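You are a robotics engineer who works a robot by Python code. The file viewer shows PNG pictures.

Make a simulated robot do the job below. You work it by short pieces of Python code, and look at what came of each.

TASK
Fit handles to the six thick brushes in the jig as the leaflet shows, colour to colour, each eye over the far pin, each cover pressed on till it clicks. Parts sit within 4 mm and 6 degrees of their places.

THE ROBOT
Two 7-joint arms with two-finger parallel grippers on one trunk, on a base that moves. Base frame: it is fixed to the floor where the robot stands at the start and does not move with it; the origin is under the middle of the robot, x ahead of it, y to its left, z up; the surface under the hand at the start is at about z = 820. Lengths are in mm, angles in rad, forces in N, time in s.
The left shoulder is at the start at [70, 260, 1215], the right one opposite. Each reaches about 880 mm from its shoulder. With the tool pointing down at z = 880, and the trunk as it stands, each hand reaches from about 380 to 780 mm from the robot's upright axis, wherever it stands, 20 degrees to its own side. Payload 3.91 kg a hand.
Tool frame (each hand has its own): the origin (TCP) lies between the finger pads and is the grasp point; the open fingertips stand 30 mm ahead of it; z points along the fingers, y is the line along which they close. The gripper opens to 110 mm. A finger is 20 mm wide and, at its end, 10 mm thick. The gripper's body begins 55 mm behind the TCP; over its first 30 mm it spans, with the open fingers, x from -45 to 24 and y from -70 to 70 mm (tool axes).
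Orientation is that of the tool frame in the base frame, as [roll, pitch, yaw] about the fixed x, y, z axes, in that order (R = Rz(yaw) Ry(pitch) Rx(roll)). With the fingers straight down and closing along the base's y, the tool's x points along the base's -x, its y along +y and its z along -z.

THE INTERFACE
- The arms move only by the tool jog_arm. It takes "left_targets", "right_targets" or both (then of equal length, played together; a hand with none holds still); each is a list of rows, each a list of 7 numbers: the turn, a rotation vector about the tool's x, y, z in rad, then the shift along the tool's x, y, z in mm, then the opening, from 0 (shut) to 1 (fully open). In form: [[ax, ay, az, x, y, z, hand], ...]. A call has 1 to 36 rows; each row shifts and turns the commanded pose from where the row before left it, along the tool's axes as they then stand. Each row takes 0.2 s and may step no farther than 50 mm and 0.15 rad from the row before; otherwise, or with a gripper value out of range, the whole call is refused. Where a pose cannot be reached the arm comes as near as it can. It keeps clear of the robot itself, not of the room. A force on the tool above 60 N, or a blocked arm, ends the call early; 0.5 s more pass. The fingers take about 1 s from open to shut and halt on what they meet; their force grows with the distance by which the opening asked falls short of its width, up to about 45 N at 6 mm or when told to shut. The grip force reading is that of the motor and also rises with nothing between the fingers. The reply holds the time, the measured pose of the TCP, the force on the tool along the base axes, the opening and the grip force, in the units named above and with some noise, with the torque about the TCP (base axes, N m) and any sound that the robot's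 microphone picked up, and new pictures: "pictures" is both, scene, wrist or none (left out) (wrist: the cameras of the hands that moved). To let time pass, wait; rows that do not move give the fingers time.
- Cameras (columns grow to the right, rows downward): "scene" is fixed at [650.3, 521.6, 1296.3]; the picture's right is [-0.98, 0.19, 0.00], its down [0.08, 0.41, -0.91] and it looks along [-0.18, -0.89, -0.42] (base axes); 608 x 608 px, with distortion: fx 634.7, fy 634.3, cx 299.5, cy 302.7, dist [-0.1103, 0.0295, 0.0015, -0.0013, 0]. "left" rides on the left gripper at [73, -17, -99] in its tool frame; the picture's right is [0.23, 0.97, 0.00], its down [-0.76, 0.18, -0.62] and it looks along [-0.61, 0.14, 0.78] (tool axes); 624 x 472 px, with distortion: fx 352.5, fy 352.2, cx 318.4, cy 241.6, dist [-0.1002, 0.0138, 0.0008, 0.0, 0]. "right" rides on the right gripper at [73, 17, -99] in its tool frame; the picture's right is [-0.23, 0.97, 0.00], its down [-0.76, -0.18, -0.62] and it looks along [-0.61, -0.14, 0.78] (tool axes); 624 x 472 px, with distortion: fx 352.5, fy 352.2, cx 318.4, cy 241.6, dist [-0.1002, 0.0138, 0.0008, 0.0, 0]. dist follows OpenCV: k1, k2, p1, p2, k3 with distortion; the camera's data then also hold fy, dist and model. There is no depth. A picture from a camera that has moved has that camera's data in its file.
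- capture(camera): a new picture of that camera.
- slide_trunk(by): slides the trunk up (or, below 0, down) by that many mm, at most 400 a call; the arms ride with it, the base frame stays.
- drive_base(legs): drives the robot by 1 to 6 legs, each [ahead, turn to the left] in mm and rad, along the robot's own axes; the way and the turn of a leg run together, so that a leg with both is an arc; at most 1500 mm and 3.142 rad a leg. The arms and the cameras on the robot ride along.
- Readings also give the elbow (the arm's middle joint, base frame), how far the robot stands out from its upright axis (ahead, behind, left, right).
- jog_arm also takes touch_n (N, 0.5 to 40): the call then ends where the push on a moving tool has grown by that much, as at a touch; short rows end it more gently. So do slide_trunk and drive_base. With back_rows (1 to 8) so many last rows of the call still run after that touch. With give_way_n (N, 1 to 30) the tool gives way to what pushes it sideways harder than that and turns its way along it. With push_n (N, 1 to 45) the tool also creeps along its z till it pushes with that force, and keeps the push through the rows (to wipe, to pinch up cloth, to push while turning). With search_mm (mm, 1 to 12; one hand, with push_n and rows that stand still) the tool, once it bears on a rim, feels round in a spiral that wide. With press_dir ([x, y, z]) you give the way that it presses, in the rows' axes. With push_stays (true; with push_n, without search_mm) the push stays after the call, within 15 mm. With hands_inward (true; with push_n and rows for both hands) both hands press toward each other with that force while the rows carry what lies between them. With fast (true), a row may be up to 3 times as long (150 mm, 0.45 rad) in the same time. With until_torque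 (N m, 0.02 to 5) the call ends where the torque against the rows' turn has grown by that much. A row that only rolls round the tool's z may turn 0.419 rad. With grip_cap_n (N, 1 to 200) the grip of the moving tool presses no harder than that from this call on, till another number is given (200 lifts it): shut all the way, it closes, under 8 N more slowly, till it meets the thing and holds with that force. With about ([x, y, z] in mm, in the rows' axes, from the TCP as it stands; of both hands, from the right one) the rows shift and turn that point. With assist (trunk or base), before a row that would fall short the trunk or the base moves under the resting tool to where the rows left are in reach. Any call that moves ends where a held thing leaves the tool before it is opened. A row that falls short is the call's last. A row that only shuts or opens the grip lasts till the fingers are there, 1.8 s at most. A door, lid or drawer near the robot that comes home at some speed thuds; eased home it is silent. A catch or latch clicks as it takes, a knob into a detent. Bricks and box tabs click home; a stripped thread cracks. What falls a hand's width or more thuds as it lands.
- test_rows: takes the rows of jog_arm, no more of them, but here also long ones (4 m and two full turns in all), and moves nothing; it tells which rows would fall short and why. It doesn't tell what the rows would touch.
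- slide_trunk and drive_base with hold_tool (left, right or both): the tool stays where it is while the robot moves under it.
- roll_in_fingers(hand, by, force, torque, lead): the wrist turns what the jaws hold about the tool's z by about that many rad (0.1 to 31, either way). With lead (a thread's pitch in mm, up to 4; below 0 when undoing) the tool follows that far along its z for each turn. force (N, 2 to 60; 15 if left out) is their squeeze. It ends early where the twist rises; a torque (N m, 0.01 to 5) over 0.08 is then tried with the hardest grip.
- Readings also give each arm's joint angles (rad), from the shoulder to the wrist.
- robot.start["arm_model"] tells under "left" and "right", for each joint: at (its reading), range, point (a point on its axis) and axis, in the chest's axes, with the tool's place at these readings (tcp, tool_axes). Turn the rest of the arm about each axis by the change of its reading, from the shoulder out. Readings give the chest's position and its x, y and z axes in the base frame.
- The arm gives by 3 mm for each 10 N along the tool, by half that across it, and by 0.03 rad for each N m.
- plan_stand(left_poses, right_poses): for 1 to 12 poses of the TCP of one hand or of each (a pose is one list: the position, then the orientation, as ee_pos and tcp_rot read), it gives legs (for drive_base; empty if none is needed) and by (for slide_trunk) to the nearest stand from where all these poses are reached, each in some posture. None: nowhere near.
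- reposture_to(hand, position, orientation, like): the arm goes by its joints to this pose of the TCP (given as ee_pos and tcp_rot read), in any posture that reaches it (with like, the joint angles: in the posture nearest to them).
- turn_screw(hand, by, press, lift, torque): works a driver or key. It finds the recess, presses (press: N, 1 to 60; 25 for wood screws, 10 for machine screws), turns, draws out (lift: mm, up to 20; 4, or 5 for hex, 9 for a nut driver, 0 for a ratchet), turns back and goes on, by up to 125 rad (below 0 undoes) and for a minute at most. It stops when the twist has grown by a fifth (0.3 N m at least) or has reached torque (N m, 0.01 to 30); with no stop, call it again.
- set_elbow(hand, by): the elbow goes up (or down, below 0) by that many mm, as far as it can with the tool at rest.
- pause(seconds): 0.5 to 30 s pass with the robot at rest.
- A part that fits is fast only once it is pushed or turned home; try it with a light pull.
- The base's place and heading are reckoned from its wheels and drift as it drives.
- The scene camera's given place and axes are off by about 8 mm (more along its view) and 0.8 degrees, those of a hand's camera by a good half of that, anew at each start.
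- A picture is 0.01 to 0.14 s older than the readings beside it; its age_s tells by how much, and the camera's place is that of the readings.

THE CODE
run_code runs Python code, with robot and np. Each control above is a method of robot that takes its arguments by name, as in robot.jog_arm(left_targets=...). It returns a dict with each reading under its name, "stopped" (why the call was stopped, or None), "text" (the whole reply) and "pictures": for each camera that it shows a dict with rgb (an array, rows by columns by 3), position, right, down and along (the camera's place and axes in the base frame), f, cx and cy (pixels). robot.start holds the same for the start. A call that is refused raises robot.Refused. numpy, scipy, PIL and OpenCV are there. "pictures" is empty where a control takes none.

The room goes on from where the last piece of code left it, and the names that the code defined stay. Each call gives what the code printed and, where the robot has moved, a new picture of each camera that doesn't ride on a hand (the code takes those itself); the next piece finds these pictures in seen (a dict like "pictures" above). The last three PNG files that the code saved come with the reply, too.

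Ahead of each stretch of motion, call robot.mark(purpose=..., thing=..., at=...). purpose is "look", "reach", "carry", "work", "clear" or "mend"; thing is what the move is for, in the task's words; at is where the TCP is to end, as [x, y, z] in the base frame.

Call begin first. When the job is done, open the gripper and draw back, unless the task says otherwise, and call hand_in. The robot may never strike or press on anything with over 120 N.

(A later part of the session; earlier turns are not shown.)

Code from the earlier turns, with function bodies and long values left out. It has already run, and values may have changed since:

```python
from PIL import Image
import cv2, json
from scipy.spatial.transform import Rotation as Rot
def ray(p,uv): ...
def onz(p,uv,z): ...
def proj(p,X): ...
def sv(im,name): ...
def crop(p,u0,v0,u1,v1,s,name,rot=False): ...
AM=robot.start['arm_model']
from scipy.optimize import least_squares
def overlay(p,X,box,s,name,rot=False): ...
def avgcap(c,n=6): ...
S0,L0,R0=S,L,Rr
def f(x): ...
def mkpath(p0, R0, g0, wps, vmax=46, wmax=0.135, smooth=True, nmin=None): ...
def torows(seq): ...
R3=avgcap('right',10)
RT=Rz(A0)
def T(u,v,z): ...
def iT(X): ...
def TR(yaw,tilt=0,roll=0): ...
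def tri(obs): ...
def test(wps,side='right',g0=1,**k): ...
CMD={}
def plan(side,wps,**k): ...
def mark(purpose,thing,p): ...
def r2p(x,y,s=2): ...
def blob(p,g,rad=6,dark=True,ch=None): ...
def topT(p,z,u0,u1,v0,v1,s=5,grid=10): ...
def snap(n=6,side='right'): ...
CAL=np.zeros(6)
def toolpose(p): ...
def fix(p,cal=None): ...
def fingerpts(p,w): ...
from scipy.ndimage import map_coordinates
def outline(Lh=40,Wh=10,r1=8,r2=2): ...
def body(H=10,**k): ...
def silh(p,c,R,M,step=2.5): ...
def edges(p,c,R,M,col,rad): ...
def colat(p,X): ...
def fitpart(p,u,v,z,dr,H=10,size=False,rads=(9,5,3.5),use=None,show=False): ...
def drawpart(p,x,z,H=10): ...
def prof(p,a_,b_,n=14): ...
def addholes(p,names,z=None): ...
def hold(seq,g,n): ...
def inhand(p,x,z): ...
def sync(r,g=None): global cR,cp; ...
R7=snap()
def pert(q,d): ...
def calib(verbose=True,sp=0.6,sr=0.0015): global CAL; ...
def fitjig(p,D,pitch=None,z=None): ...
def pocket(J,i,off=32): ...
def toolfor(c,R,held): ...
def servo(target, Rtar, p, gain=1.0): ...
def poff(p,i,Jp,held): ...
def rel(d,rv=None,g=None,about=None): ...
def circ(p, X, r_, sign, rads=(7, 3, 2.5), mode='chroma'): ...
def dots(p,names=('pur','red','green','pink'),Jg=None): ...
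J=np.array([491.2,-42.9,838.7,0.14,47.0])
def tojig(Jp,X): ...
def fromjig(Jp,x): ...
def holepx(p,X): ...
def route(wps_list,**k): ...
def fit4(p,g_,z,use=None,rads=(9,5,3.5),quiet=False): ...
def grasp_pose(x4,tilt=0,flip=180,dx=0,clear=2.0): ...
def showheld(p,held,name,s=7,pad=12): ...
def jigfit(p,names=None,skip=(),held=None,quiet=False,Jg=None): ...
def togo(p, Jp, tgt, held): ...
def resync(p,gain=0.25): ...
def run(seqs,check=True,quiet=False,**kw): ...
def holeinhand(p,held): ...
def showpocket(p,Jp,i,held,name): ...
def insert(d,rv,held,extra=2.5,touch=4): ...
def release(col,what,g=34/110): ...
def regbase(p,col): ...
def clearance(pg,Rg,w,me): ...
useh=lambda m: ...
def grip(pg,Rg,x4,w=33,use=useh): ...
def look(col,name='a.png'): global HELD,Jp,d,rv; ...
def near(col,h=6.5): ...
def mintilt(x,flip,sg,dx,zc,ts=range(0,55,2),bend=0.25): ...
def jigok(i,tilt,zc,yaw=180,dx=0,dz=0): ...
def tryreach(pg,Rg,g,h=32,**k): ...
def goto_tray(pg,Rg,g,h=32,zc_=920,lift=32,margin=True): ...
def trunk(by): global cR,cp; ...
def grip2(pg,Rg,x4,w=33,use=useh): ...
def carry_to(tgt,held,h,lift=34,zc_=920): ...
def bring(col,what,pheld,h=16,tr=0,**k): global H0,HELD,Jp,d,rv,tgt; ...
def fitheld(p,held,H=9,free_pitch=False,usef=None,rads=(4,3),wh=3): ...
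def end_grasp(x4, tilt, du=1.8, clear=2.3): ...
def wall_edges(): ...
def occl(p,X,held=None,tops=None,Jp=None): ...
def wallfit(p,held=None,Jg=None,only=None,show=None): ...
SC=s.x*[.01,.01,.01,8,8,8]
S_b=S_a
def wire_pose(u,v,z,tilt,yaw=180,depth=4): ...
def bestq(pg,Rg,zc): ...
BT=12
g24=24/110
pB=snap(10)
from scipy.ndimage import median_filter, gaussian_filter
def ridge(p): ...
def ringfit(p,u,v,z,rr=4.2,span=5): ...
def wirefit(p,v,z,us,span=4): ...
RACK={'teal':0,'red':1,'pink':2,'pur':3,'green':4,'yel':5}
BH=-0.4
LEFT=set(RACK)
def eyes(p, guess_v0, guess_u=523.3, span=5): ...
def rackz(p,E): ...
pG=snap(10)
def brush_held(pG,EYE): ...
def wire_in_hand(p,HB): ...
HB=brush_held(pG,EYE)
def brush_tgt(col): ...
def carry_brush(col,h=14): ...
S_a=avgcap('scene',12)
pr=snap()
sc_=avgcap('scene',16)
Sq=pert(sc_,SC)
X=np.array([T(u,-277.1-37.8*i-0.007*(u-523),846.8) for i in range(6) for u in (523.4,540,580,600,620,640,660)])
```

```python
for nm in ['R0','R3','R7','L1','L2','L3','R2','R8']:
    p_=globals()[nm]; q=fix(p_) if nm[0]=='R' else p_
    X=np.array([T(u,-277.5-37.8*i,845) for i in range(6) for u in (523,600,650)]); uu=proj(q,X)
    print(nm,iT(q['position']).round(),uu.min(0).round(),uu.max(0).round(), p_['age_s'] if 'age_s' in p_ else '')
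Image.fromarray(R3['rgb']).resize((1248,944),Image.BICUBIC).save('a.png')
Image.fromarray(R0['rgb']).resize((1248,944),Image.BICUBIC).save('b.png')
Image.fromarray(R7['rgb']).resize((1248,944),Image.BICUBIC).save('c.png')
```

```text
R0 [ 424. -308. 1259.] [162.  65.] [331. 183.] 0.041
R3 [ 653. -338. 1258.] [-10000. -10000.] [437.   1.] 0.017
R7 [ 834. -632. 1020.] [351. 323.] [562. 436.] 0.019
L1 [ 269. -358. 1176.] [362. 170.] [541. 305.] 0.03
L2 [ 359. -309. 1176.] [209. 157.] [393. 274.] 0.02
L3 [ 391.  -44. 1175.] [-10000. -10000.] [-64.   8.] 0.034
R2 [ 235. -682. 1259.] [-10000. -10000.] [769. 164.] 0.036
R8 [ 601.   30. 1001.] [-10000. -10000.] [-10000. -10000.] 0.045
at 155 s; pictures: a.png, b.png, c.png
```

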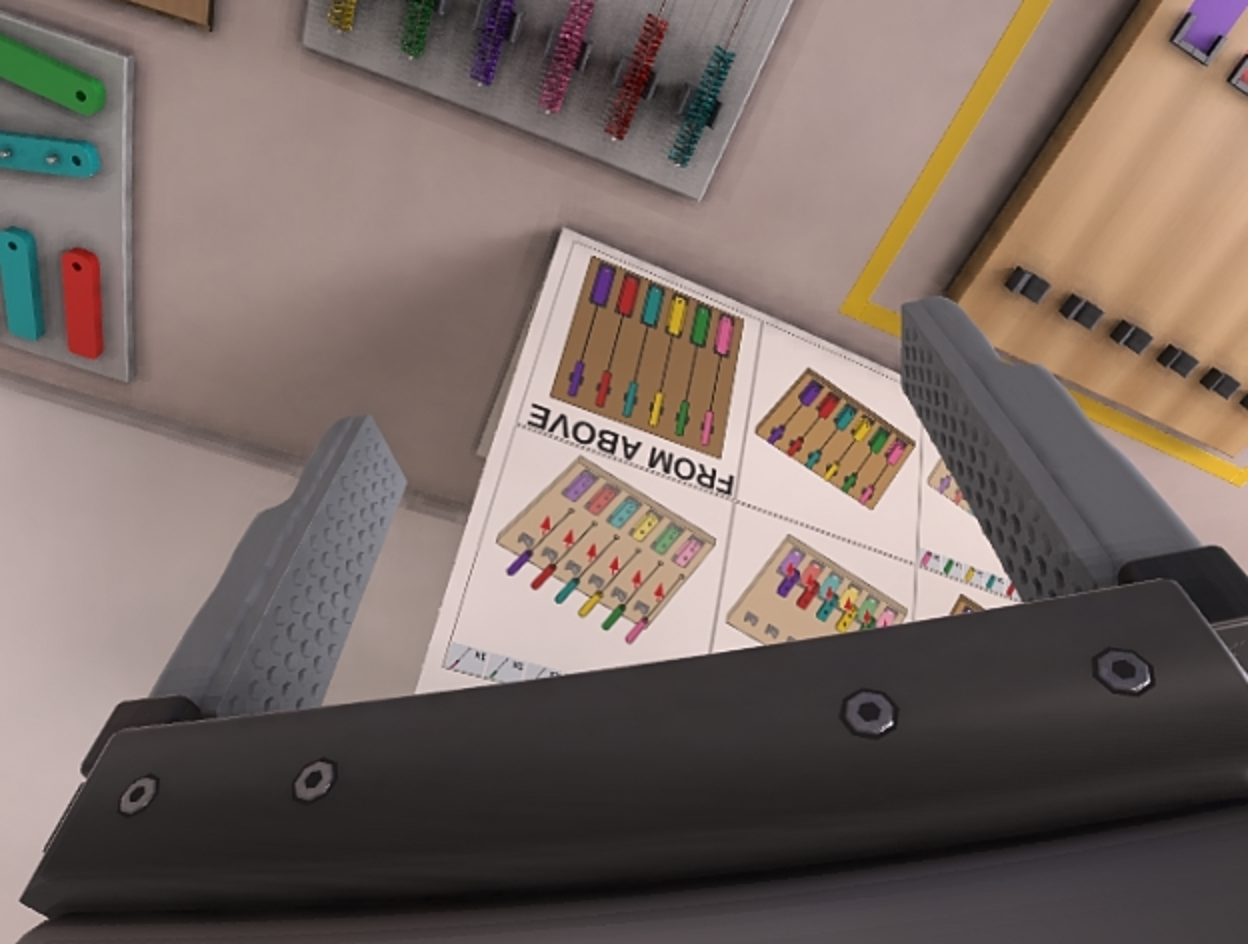

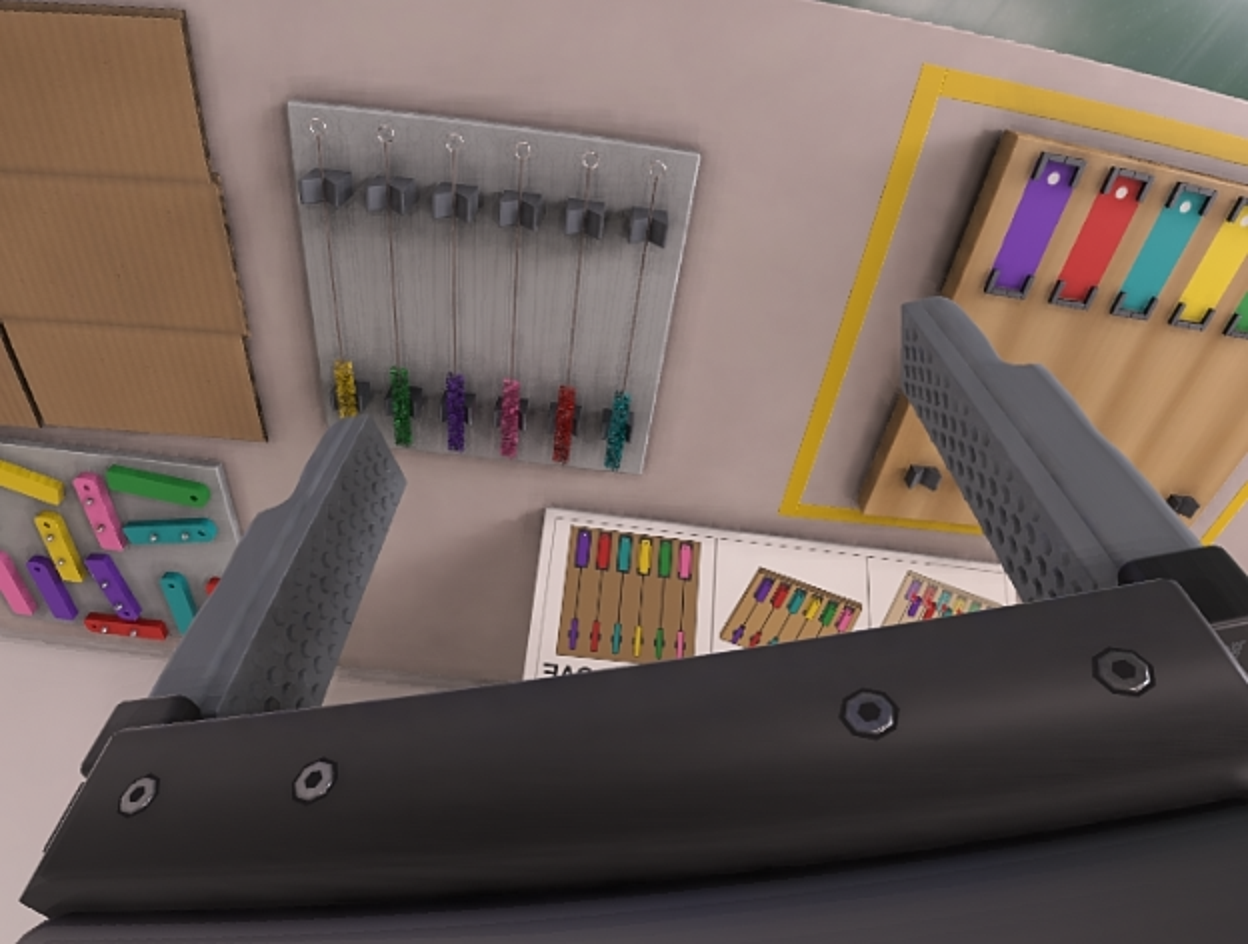

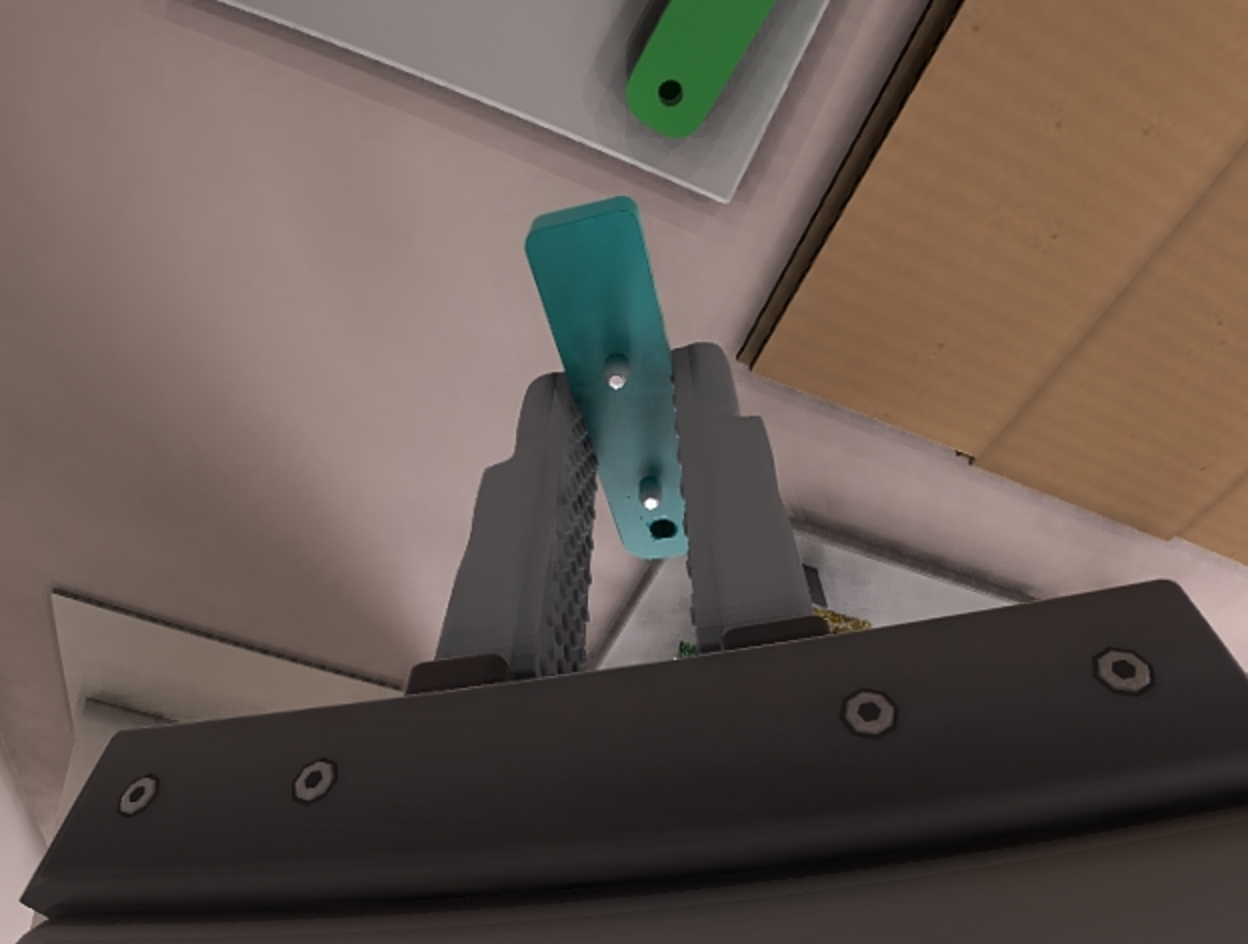

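```python
# eyes in R0 (far): pitch almost independent of assumed height
px0=np.array([(657,168),(590,160),(523,150),(455,142),(386,133),(318,126)])/2-0.25
Xg=iT(onz(fix(R0),px0,845)); print(Xg)
Ef=[]
for x in Xg:
    e,s=ringfit(R0,x[0],x[1],845,4.1,2.1); Ef.append(e); print(e,s)
Ef=np.array(Ef); print('pitch far',np.polyfit(range(6),Ef[:,1],1),np.polyfit(range(6),Ef[:,0],1))
for u in (580,610,640):
    vs=[wirefit(R0,Ef[i,1]-0.007*(u-Ef[i,0]),845,[u-6,u,u+6])[:,1].mean() for i in range(6)]; print(u,np.round(vs,2),np.polyfit(range(6),vs,1))
```

```text
[[ 522.537 -280.724  845.   ]
 [ 522.974 -318.427  845.   ]
 [ 522.007 -355.844  845.   ]
 [ 521.852 -393.54   845.   ]
 [ 520.876 -431.762  845.   ]
 [ 520.57  -469.658  845.   ]]
[ 522.72  -280.494    3.978] 1.9336138971136652
[ 522.689 -318.392    4.073] 2.4899189803312747
[ 521.86  -356.217    3.84 ] 2.272873220656887
[ 521.893 -394.276    4.321] 2.0708618765652966
[ 521.317 -432.148    4.052] 2.338078261429362
[ 520.63  -470.062    4.04 ] 2.057976220233876
pitch far [ -37.919 -280.467] [ -0.415 522.889]
580 [-281.38 -319.25 -356.5  -394.41 -433.02 -469.02] [ -37.642 -281.491]
610 [-281.66 -319.6  -357.52 -395.51 -433.17 -471.26] [ -37.906 -281.688]
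640 [-281.93 -319.91 -357.82 -395.37 -433.57 -471.62] [ -37.915 -281.916]
at 155 s; pictures: none, as the robot has not moved
```

```python
def tooluv(p,X):
    t,Rt=toolpose(p); return t+np.array(X)@Rt.T
for p_,w,nm in ((R3,55,'a.png'),(pG,12,'b.png')):
    X=[(x,s*w-0.4,z) for s in(-1,1) for x in np.linspace(-10,10,5) for z in (30,)]+[(x,s*w-0.4,z) for s in(-1,1) for x in (-10,10) for z in (25,20,10,0)]+[(10,s*(w+10)-0.4,30) for s in (-1,1)]
    if w==55:
        a=overlay(fix(p_),tooluv(p_,X),(140,195,220,285),8,None); b=overlay(fix(p_),tooluv(p_,X),(440,135,520,225),8,None); sv(np.hstack([a,b]),nm)
    else: overlay(fix(p_),tooluv(p_,X),(235,155,395,275),8,nm)
```

```text
at 155 s; pictures: a.png, b.png
```

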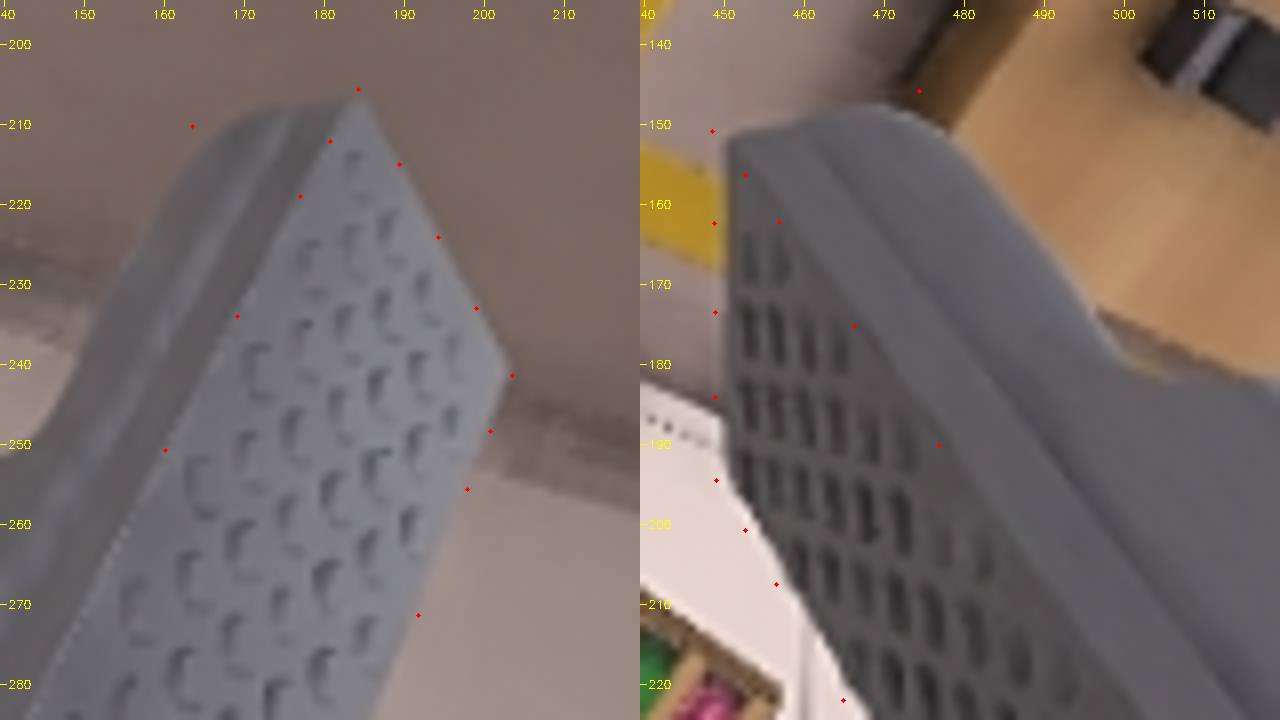

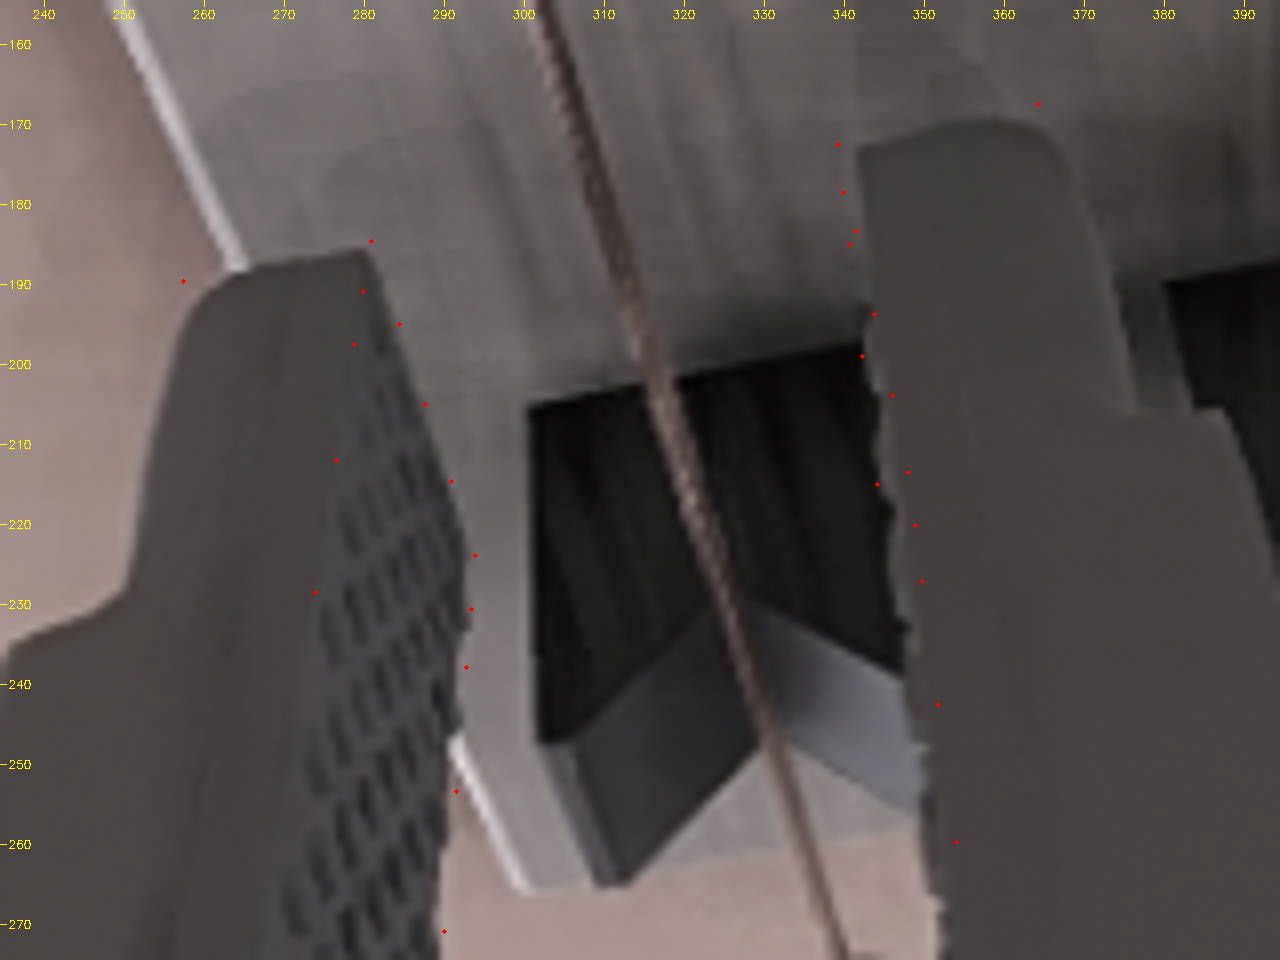

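```python
ZW=846.0; BP=38.0
pc,Rc,_=CMD['right']
pg,Rg=wire_pose(579,-277.5,ZW,BT,180,8.5)
ph=pg+[0,0,32]; print(iT(pg),iT(ph))
a_=iT(pc); b_=iT(ph)
sq=route([[(T(a_[0]-2,a_[1]-60,903),Rg,g24,40),(T(b_[0],b_[1]+30,903),Rg,g24,46),(ph,Rg,g24,16)]])
mark('mend','teal brush',ph)
run({'right':hold(sq,g24,1)})
pB2=snap()
Image.fromarray(pB2['rgb']).resize((1248,944),Image.BICUBIC).save('a.png')
```

```text
[ 585.237 -277.5    866.844] [ 585.237 -277.5    898.844]
11 every row is in reach
right 12 rows t 157.3 at [ 584.9 -276.3  898.9] err [-0.3  1.2  0.1] [ 0.26 -0.08  0.12] F [0.1 0.1 0. ] grip 23.9 0.1 q [ 1.381  1.079 -2.107  2.285 -1.025 -0.307  0.112] el [ 717. -472. 1269.] chest 1321.9
at 157 s; pictures: scene, a.png
```

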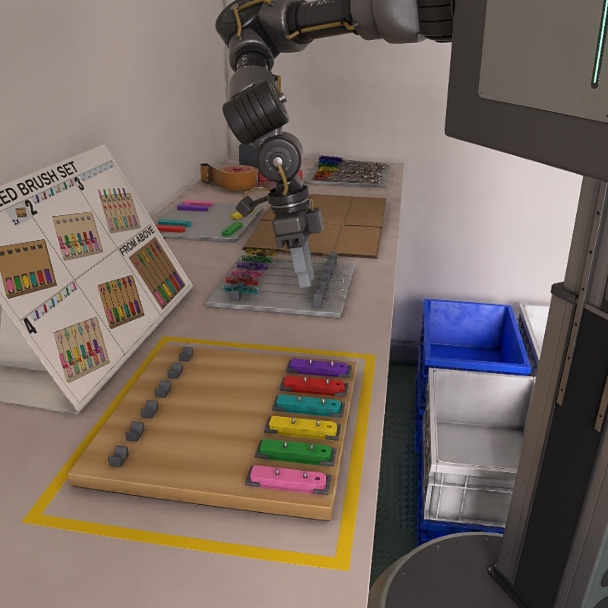

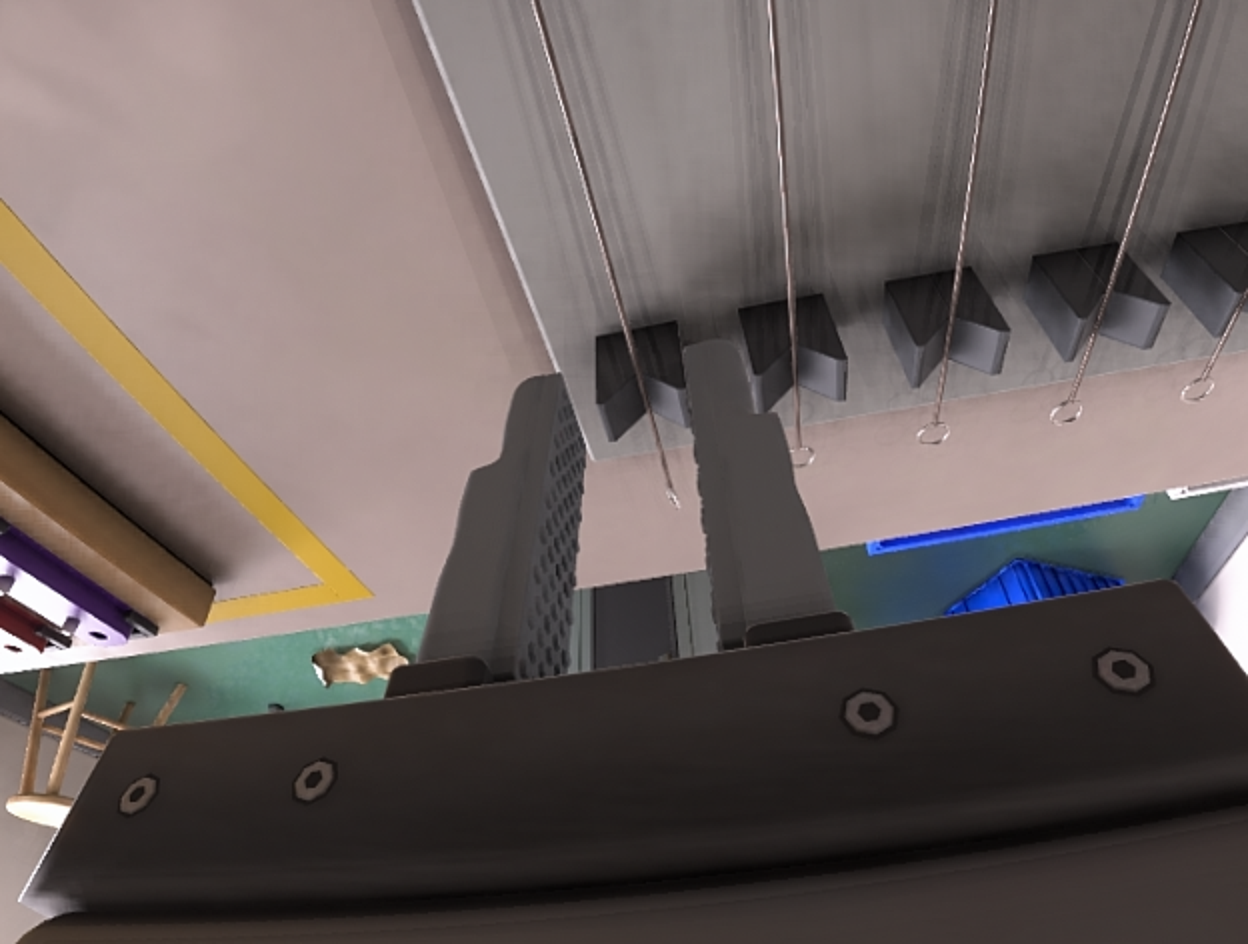

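```python
pB2=avgcap('right',20)
crop(pB2,310,215,370,265,16,'a.png')
crop(pB2,440,190,500,240,16,'b.png')
sc_=avgcap('scene',20)
crop(sc_,200,235,370,330,7,'c.png')
for i in range(1,5): print(i,ringfit(pB2,523.4-0.24*i,-277.1-BP*i,ZW,4.1,3))
for i in range(4): print(i,wirefit(pB2,-277.4-BP*i,ZW,[575,590,605,620,635]).round(2).tolist())
```

```text
1 (array([ 523.235, -312.926,    3.126]), np.float64(3.2587136259523874))
2 (array([ 523.367, -349.648,    4.055]), np.float64(3.8036882253134143))
3 (array([ 522.611, -387.305,    4.047]), np.float64(3.7730380888807598))
4 (array([ 522.23 , -425.214,    4.147]), np.float64(3.7887031788771948))
0 [[575.0, -274.28], [590.0, -274.79], [605.0, -274.96], [620.0, -275.12], [635.0, -275.23]]
1 [[575.0, -312.3], [590.0, -312.04], [605.0, -312.58], [620.0, -312.92], [635.0, -313.05]]
2 [[575.0, -350.15], [590.0, -350.09], [605.0, -350.43], [620.0, -350.72]]
3 [[575.0, -387.94], [590.0, -387.99], [605.0, -388.24], [620.0, -388.49]]
at 157 s; pictures: a.png, b.png, c.png
```

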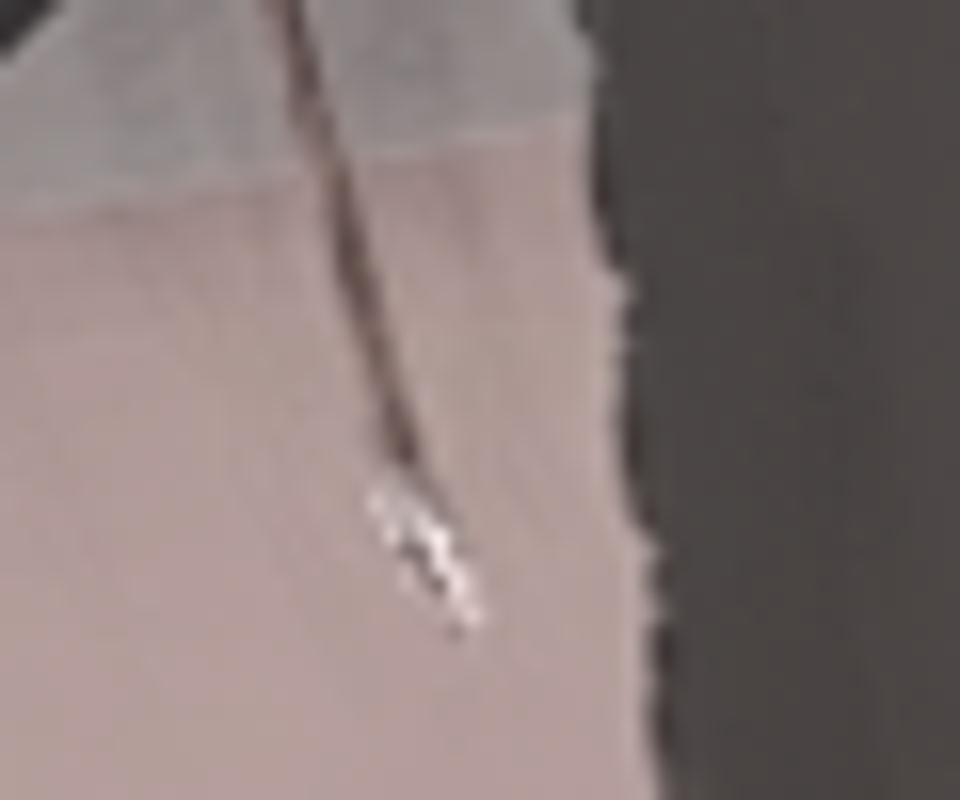

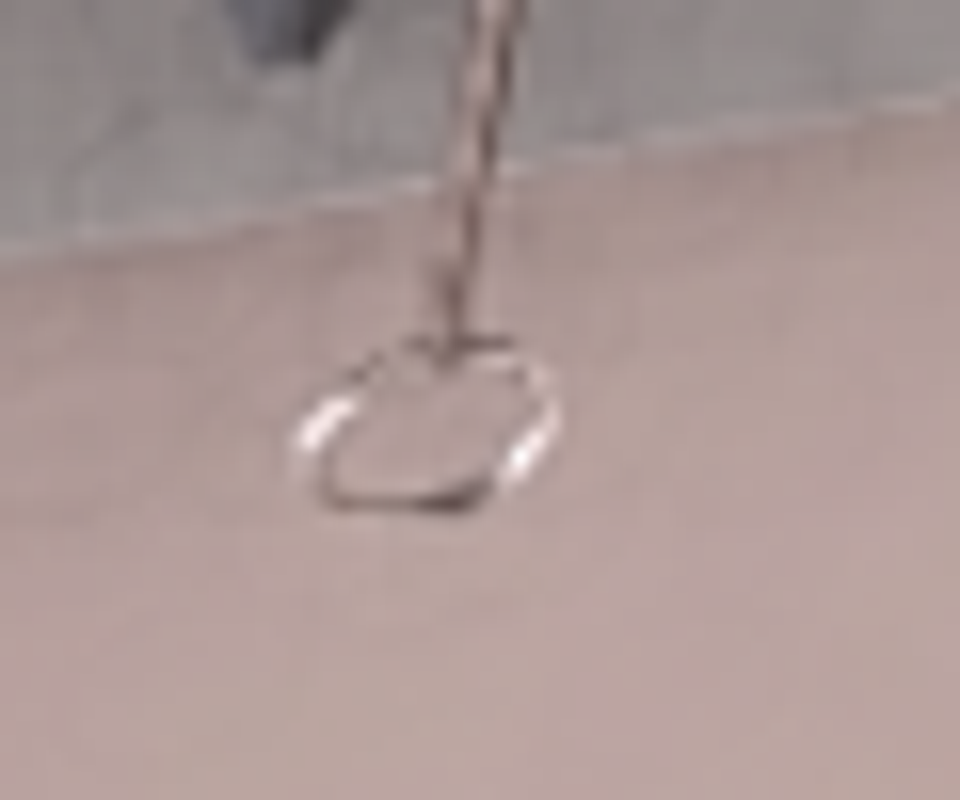

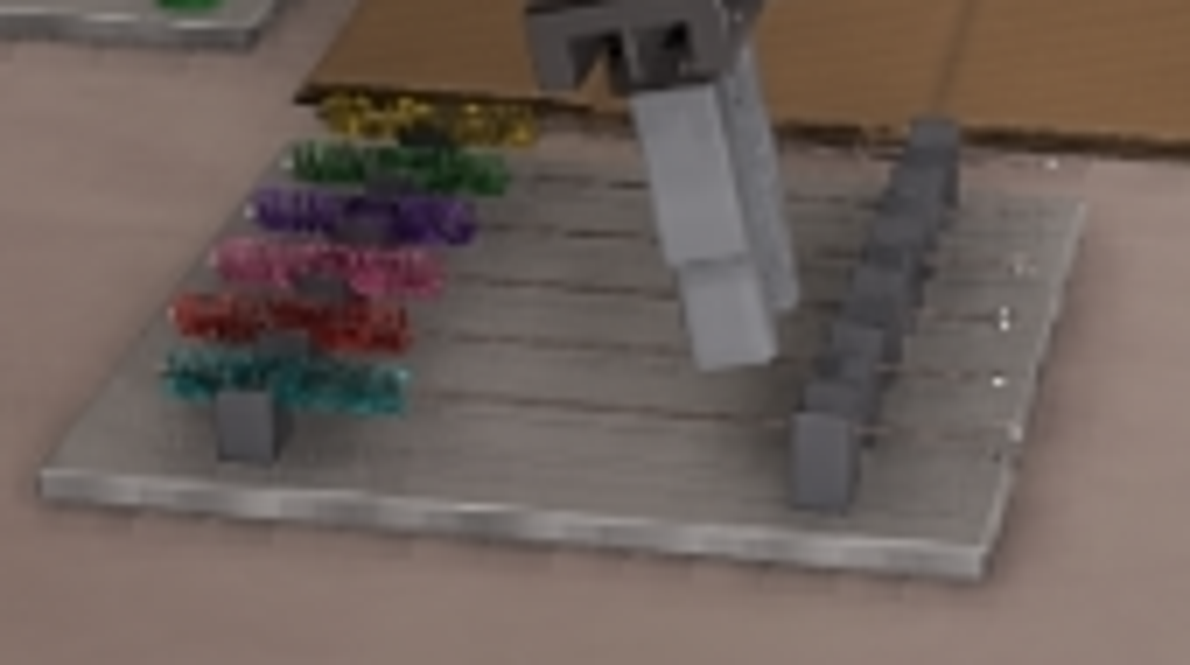

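```python
def shiftof(A,B,box):
    u0,v0,u1,v1=box; a=A['rgb'][v0:v1,u0:u1].astype(np.float32).mean(2); b=B['rgb'][v0:v1,u0:u1].astype(np.float32).mean(2)
    W_=np.eye(2,3,dtype=np.float32)
    try: cc,W_=cv2.findTransformECC(a,b,W_,cv2.MOTION_TRANSLATION,(3,100,1e-6),None,1); return W_[:,2].round(2),round(cc,3)
    except Exception as e: return None
for nm,A in (('start',robot.start['pictures']['scene']),('S_a',S_a),('S_b',S_b)):
    print(nm,shiftof(A,sc_,(308,290,350,322)),shiftof(A,sc_,(202,296,250,312)),shiftof(A,sc_,(340,340,385,365)))
def ringfit3(p,u,v,z,phi0=None,rr=4.1,span=4):
    q=fix(p); Rg_=ridge(p); t=np.linspace(0,2*np.pi,48,endpoint=False)
    def pts(y,r_): return (np.array([y[0],y[1],z])+r_*np.c_[np.cos(t),np.sin(t)*np.cos(y[2]),np.sin(t)*np.sin(y[2])])@RT.T
    def sc(y):
        s=0
        for k,w in((0,1),(1.6,-0.5)):
            uu=proj(q,pts(y,rr+k)); s=s+w*map_coordinates(Rg_,[uu[:,1],uu[:,0]],order=1).mean()
        return s
    out=[]
    for ph in (np.radians(np.arange(0,180,6)) if phi0 is None else [phi0]):
        G=[(u+a_,v+b_,ph) for a_ in np.arange(-span,span+.1,0.5) for b_ in np.arange(-0.6,0.61,0.3)]; S=[sc(y) for y in G]; k=int(np.argmax(S)); out.append((*G[k],S[k]))
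    out=np.array(out); return out,pts
o,pts_=ringfit3(pB2,515,-274.2,ZW)
print(np.c_[o[:,:2],np.degrees(o[:,2]),o[:,3]].round(2))
b=o[np.argmax(o[:,3])]
overlay(fix(pB2),pts_(b,4.1),(310,215,370,265),16,'a.png');
```

```text
start (array([-0.33,  0.44], dtype=float32), 0.798) (array([-0.02,  0.28], dtype=float32), 0.822) (array([ 0.04, -0.01], dtype=float32), 0.977)
S_a (array([-0.02,  0.02], dtype=float32), 0.988) None (array([0.03, 0.1 ], dtype=float32), 0.989)
S_b (array([-0.22, -0.06], dtype=float32), 0.161) (array([-0.06,  0.56], dtype=float32), 0.762) None
[[ 517.   -273.9     0.      1.28]
 [ 517.   -273.9     6.      1.24]
 [ 517.   -273.6    12.      1.2 ]
 [ 517.   -273.6    18.      1.16]
 [ 519.   -274.8    24.      1.13]
 [ 518.   -274.8    30.      1.19]
 [ 518.5  -274.8    36.      1.27]
 [ 518.5  -274.8    42.      1.34]
 [ 518.5  -274.8    48.      1.44]
 [ 517.5  -273.6    54.      1.61]
 [ 518.   -273.6    60.      1.87]
 [ 519.   -274.5    66.      2.18]
 [ 519.   -274.5    72.      2.57]
 [ 519.   -274.2    78.      3.  ]
 [ 519.   -273.9    84.      3.52]
 [ 519.   -274.2    90.      3.75]
 [ 519.   -274.2    96.      3.77]
 [ 516.5  -274.2   102.      3.85]
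 [ 516.5  -274.2   108.      4.  ]
 [ 516.5  -274.2   114.      3.72]
 [ 516.5  -273.9   120.      3.24]
 [ 517.5  -273.6   126.      2.77]
 [ 515.5  -274.8   132.      2.25]
 [ 516.5  -274.8   138.      2.  ]
 [ 517.   -274.8   144.      1.78]
 [ 517.   -274.8   150.      1.67]
 [ 517.   -274.8   156.      1.54]
 [ 517.5  -274.5   162.      1.43]
 [ 517.5  -274.2   168.      1.37]
 [ 517.   -274.2   174.      1.32]]
at 157 s; pictures: a.png
```

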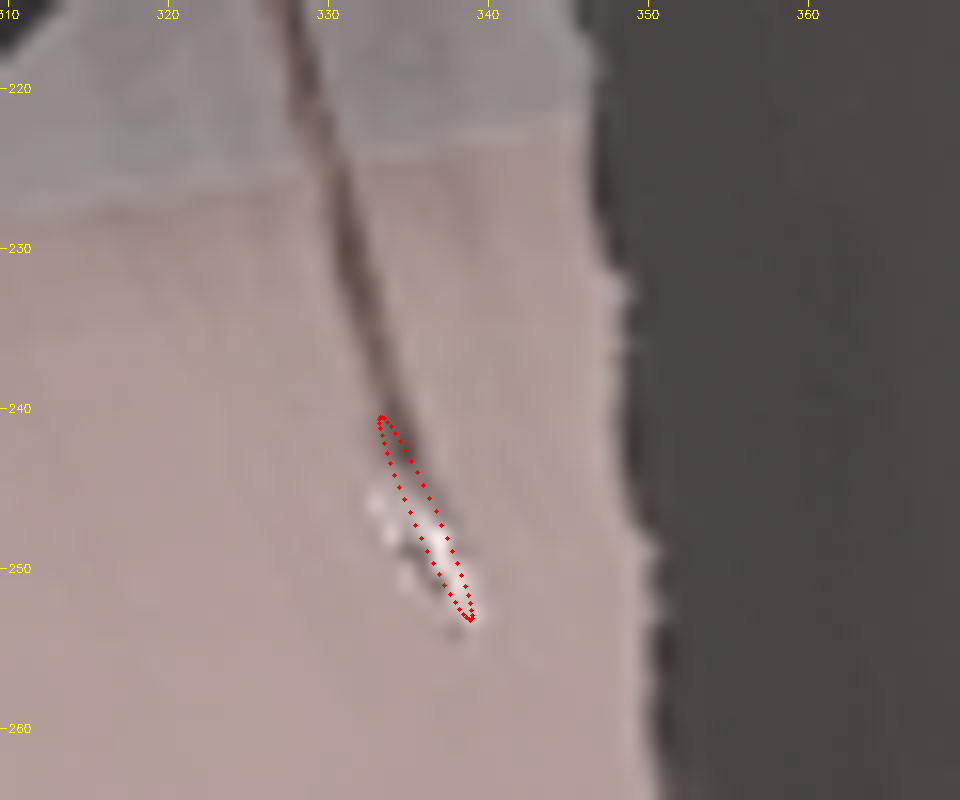

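```python
X=[(10,y,z) for y in (-10,0,10) for z in (30,20,10,0,-10,-20,-30)]
overlay(fix(pr),tooluv(pr,X),(250,160,380,340),6,'a.png')
def lean(al,tilt=None): return Rot.from_rotvec(np.radians(al)*T(1,0,0)).as_matrix()@TR(180+BH*0,BT if tilt is None else tilt)
def wpose(u,v,z,R,depth): return T(u,v,z)-(30-depth)*R[:,2]
print(np.array(AM['right']['range']))
for tl in (12,5,20):
  for al in (-45,-35):
    R_=lean(al,tl); p_=wpose(580,-275,ZW,R_,5.5); print(tl,al,iT(p_),[bestq(p_,R_,zc) for zc in (1270,1322,1370)])
  for al in (12,20):
    R_=lean(al,tl); p_=wpose(600,51,849,R_,5.5); print(tl,al,iT(p_),[bestq(p_,R_,zc) for zc in (1270,1322,1370)])
```

```text
[[-1.152  2.967]
 [-0.401  2.566]
 [-2.566  2.566]
 [ 0.035  2.513]
 [-1.466  1.466]
 [-2.007  2.007]
 [-3.002  3.002]]
12 -45 [ 585.094 -258.054  862.946] ['0.15', '0.15', '0.16']
12 -35 [ 585.094 -261.254  865.631] ['0.20', '0.21', '0.22']
12 12 [605.094  46.017 872.441] ['0.58', '0.60', '0.63']
12 20 [605.094  42.804 871.519] ['0.66', '0.66', '0.71']
5 -45 [ 582.135 -257.742  863.258] ['0.14', '0.13', '0.13']
5 -35 [ 582.135 -261.001  865.993] ['0.18', '0.19', '0.19']
5 12 [602.135  45.926 872.873] ['0.55', '0.56', '0.55']
5 20 [602.135  42.652 871.935] ['0.61', '0.62', '0.67']
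20 -45 [ 588.379 -258.721  862.279] ['0.17', '0.17', '0.17']
20 -35 [ 588.379 -261.795  864.859] ['0.22', '0.24', '0.23']
20 12 [608.379  46.213 871.519] ['0.60', '0.61', '0.64']
20 20 [608.379  43.126 870.634] ['0.67', '0.63', '0.72']
at 157 s; pictures: a.png
```

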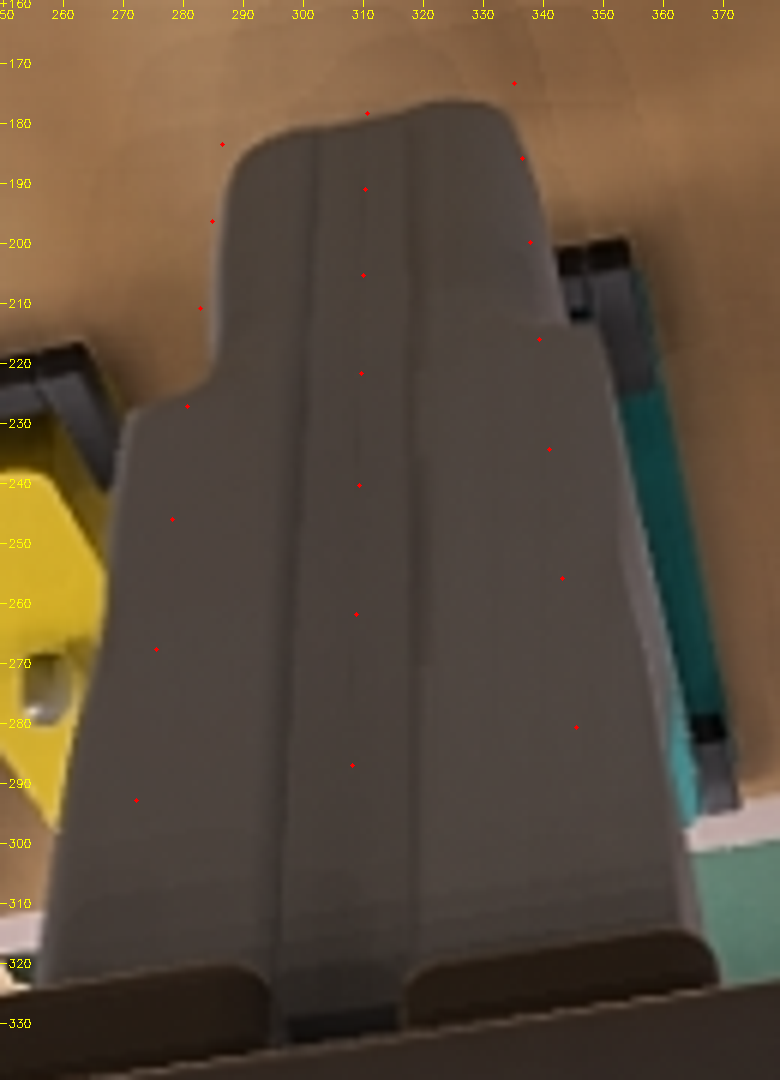

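```python
PADY=-0.15
AL=-45
vw=-275.6
def wp(al,back,v=vw,u=580): 
    R_=lean(al); return wpose(u,v,ZW,R_,-back),R_
g14=14/110
wps=[(*wp(a,b),g,12) for a,b,g in ((-15,21,20/110),(-30,18,17/110),(-45,15,g14))]
sq=route([wps],wmax=0.11)
pe=sq[-1][0]; print(iT(pe))
print(robot.test_rows(right_targets=torows(sq+mkpath(*sq[-1],[(*wp(-45,-5.5),g14,5)])[1:]))['text'])
```

```text
10 every row is in reach
[ 589.356 -244.476  877.124]
every row is in reach
at 157 s; pictures: scene
```

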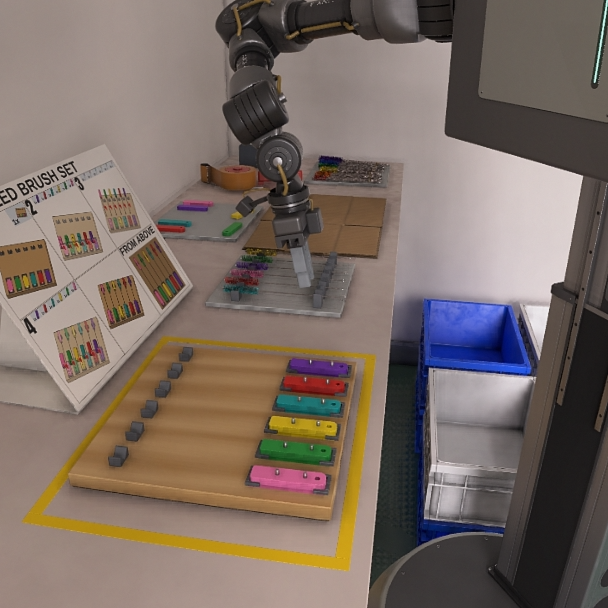

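```python
mark('mend','teal brush',pe)
run({'right':hold(sq,g14,1)})
pB3=avgcap('right',12)
Image.fromarray(pB3['rgb']).resize((1248,944),Image.BICUBIC).save('a.png')
```

```text
right 11 rows t 160.1 at [ 586.  -243.4  876.4] err [-3.4  1.1 -0.7] [ 0.28 -0.02  0.09] F [ 0.  -0.1 -0.2] grip 14.1 0.1 q [ 1.414  0.314 -2.384  1.822 -1.321  0.234  0.578] el [ 722. -197. 1244.] chest 1322.0
at 160 s; pictures: scene, a.png
```

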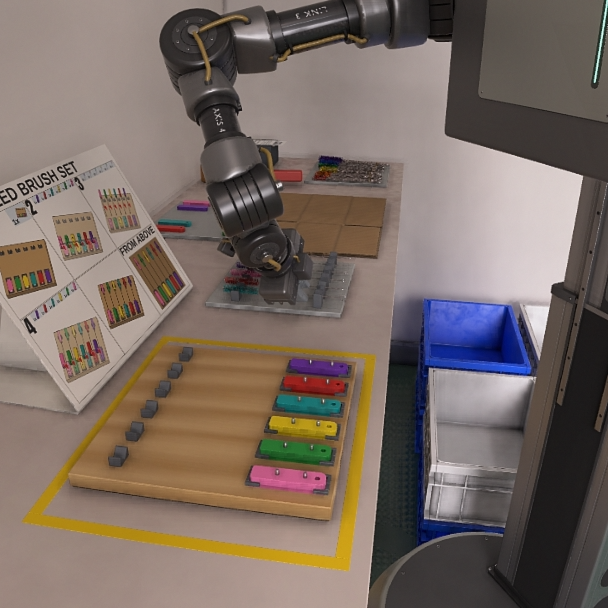

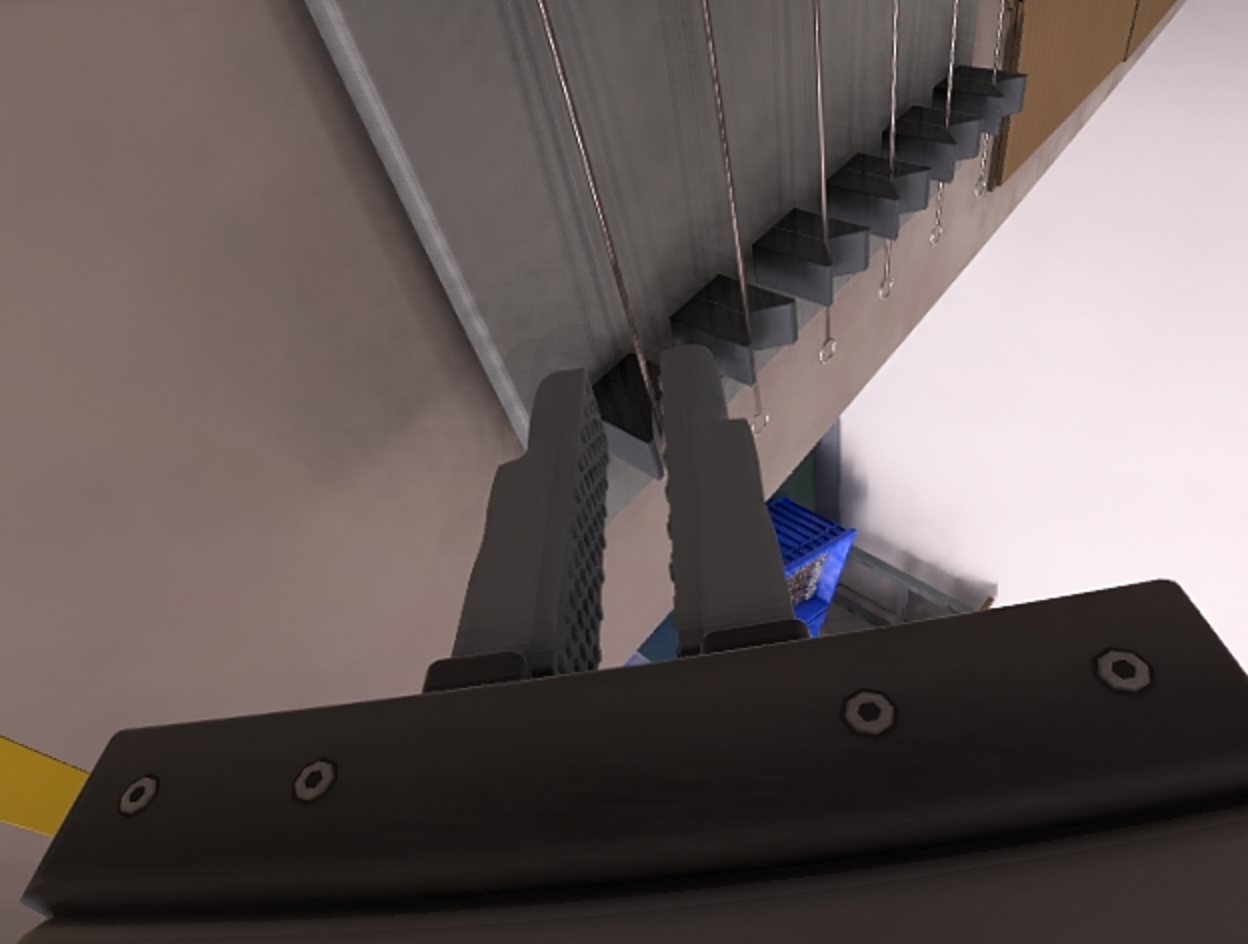

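```python
def wirepts(p,i,x,us,rad=5):
    # image-space centre of wire i near the model x=(v0,z,heading deg)
    q=fix(p); Rg_=ridge(p); out=[]; ss=np.arange(-rad,rad+.01,0.2)
    for u in us:
        A_=np.array([(u+du,x[0]-BP*i+np.radians(x[2])*(u+du-580),x[1]) for du in np.linspace(-3,3,9)])@RT.T; uu=proj(q,A_)
        if uu[:,1].min()<2 or uu[:,0].min()<8 or uu[:,0].max()>615: continue
        if occl(p,A_[[0,4,8]],None,None,J).any(): continue
        d=uu[-1]-uu[0]; n=np.array([-d[1],d[0]])/np.linalg.norm(d); W_=uu[:,None]+ss[None,:,None]*n
        I=gaussian_filter(map_coordinates(Rg_,[W_[...,1],W_[...,0]],order=1).mean(0),3); w=np.clip(I-(0.5*I.max()+0.5*I.min()),0,None)
        if I.max()-I.min()>1: out.append(uu[4]+n*(w*ss).sum()/w.sum())
    return out
def rackfit(p,x0,idx=None,zw=0.0,rad=7):
    q=fix(p); x=np.array(x0,float); idx=[RACK[k] for k in LEFT] if idx is None else idx
    for r_ in (rad,4):
        Pp=[(i,e) for i in idx for e in wirepts(p,i,x,np.arange(590,665,7),r_)]
        I_=np.array([a for a,_ in Pp]); D_=iT(ray(q,np.array([e for _,e in Pp]))); o=iT(q['position'])
        def f(y):
            X=o+D_*((y[1]-o[2])/D_[:,2])[:,None]; dv=X[:,1]-(y[0]-BP*I_+np.radians(y[2])*(X[:,0]-580))
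            k=np.abs(D_[:,2])/np.hypot(D_[:,1],D_[:,2])*130/np.linalg.norm(X-o,axis=1)
            return np.r_[dv*k,(y[1]-x0[1])*zw]
        s=least_squares(f,x,loss='cauchy',f_scale=0.2); x=s.x
    print('rack',x,'n',len(I_),'per wire',{int(i):round(float(np.median(s.fun[:-1][I_==i])),2) for i in set(I_)})
    return x
for p_,v_ in ((pB,-277.5),(pG,-277.5),(pB2,-274.7),(pB3,-275.6)): xr=rackfit(p_,(v_,846,-0.4))
for i in (2,3,4): print(ringfit(pB3,523.4-0.24*i,xr[0]+0.4-BP*i,xr[1],4.1,4))
X=np.array([T(u,xr[0]-BP*i+np.radians(xr[2])*(u-580),xr[1]) for i in range(6) for u in (523.4,563,580,600,620,640,660)])
overlay(fix(pB3),X,(230,0,530,260),4,'a.png');
```

```text
rack [-277.35   845.871   -0.623] n 23 per wire {0: -0.01, 1: -0.0, 2: -0.02, 3: -0.03}
rack [-277.353  845.472   -0.466] n 24 per wire {0: -0.0, 1: 0.04, 2: -0.06}
rack [-274.42   845.271   -0.794] n 26 per wire {0: -0.04, 1: 0.05, 2: -0.01, 3: -0.04}
rack [-277.249  846.247   -0.943] n 26 per wire {0: 0.03, 1: -0.07, 2: 0.07, 3: 0.0, 4: -0.01}
(array([ 521.865, -352.337,    3.902]), np.float64(3.1552566773133557))
(array([ 521.121, -390.301,    3.575]), np.float64(2.658216319038909))
(array([ 521.305, -428.063,    3.756]), np.float64(2.5484096305533748))
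at 160 s; pictures: a.png
```

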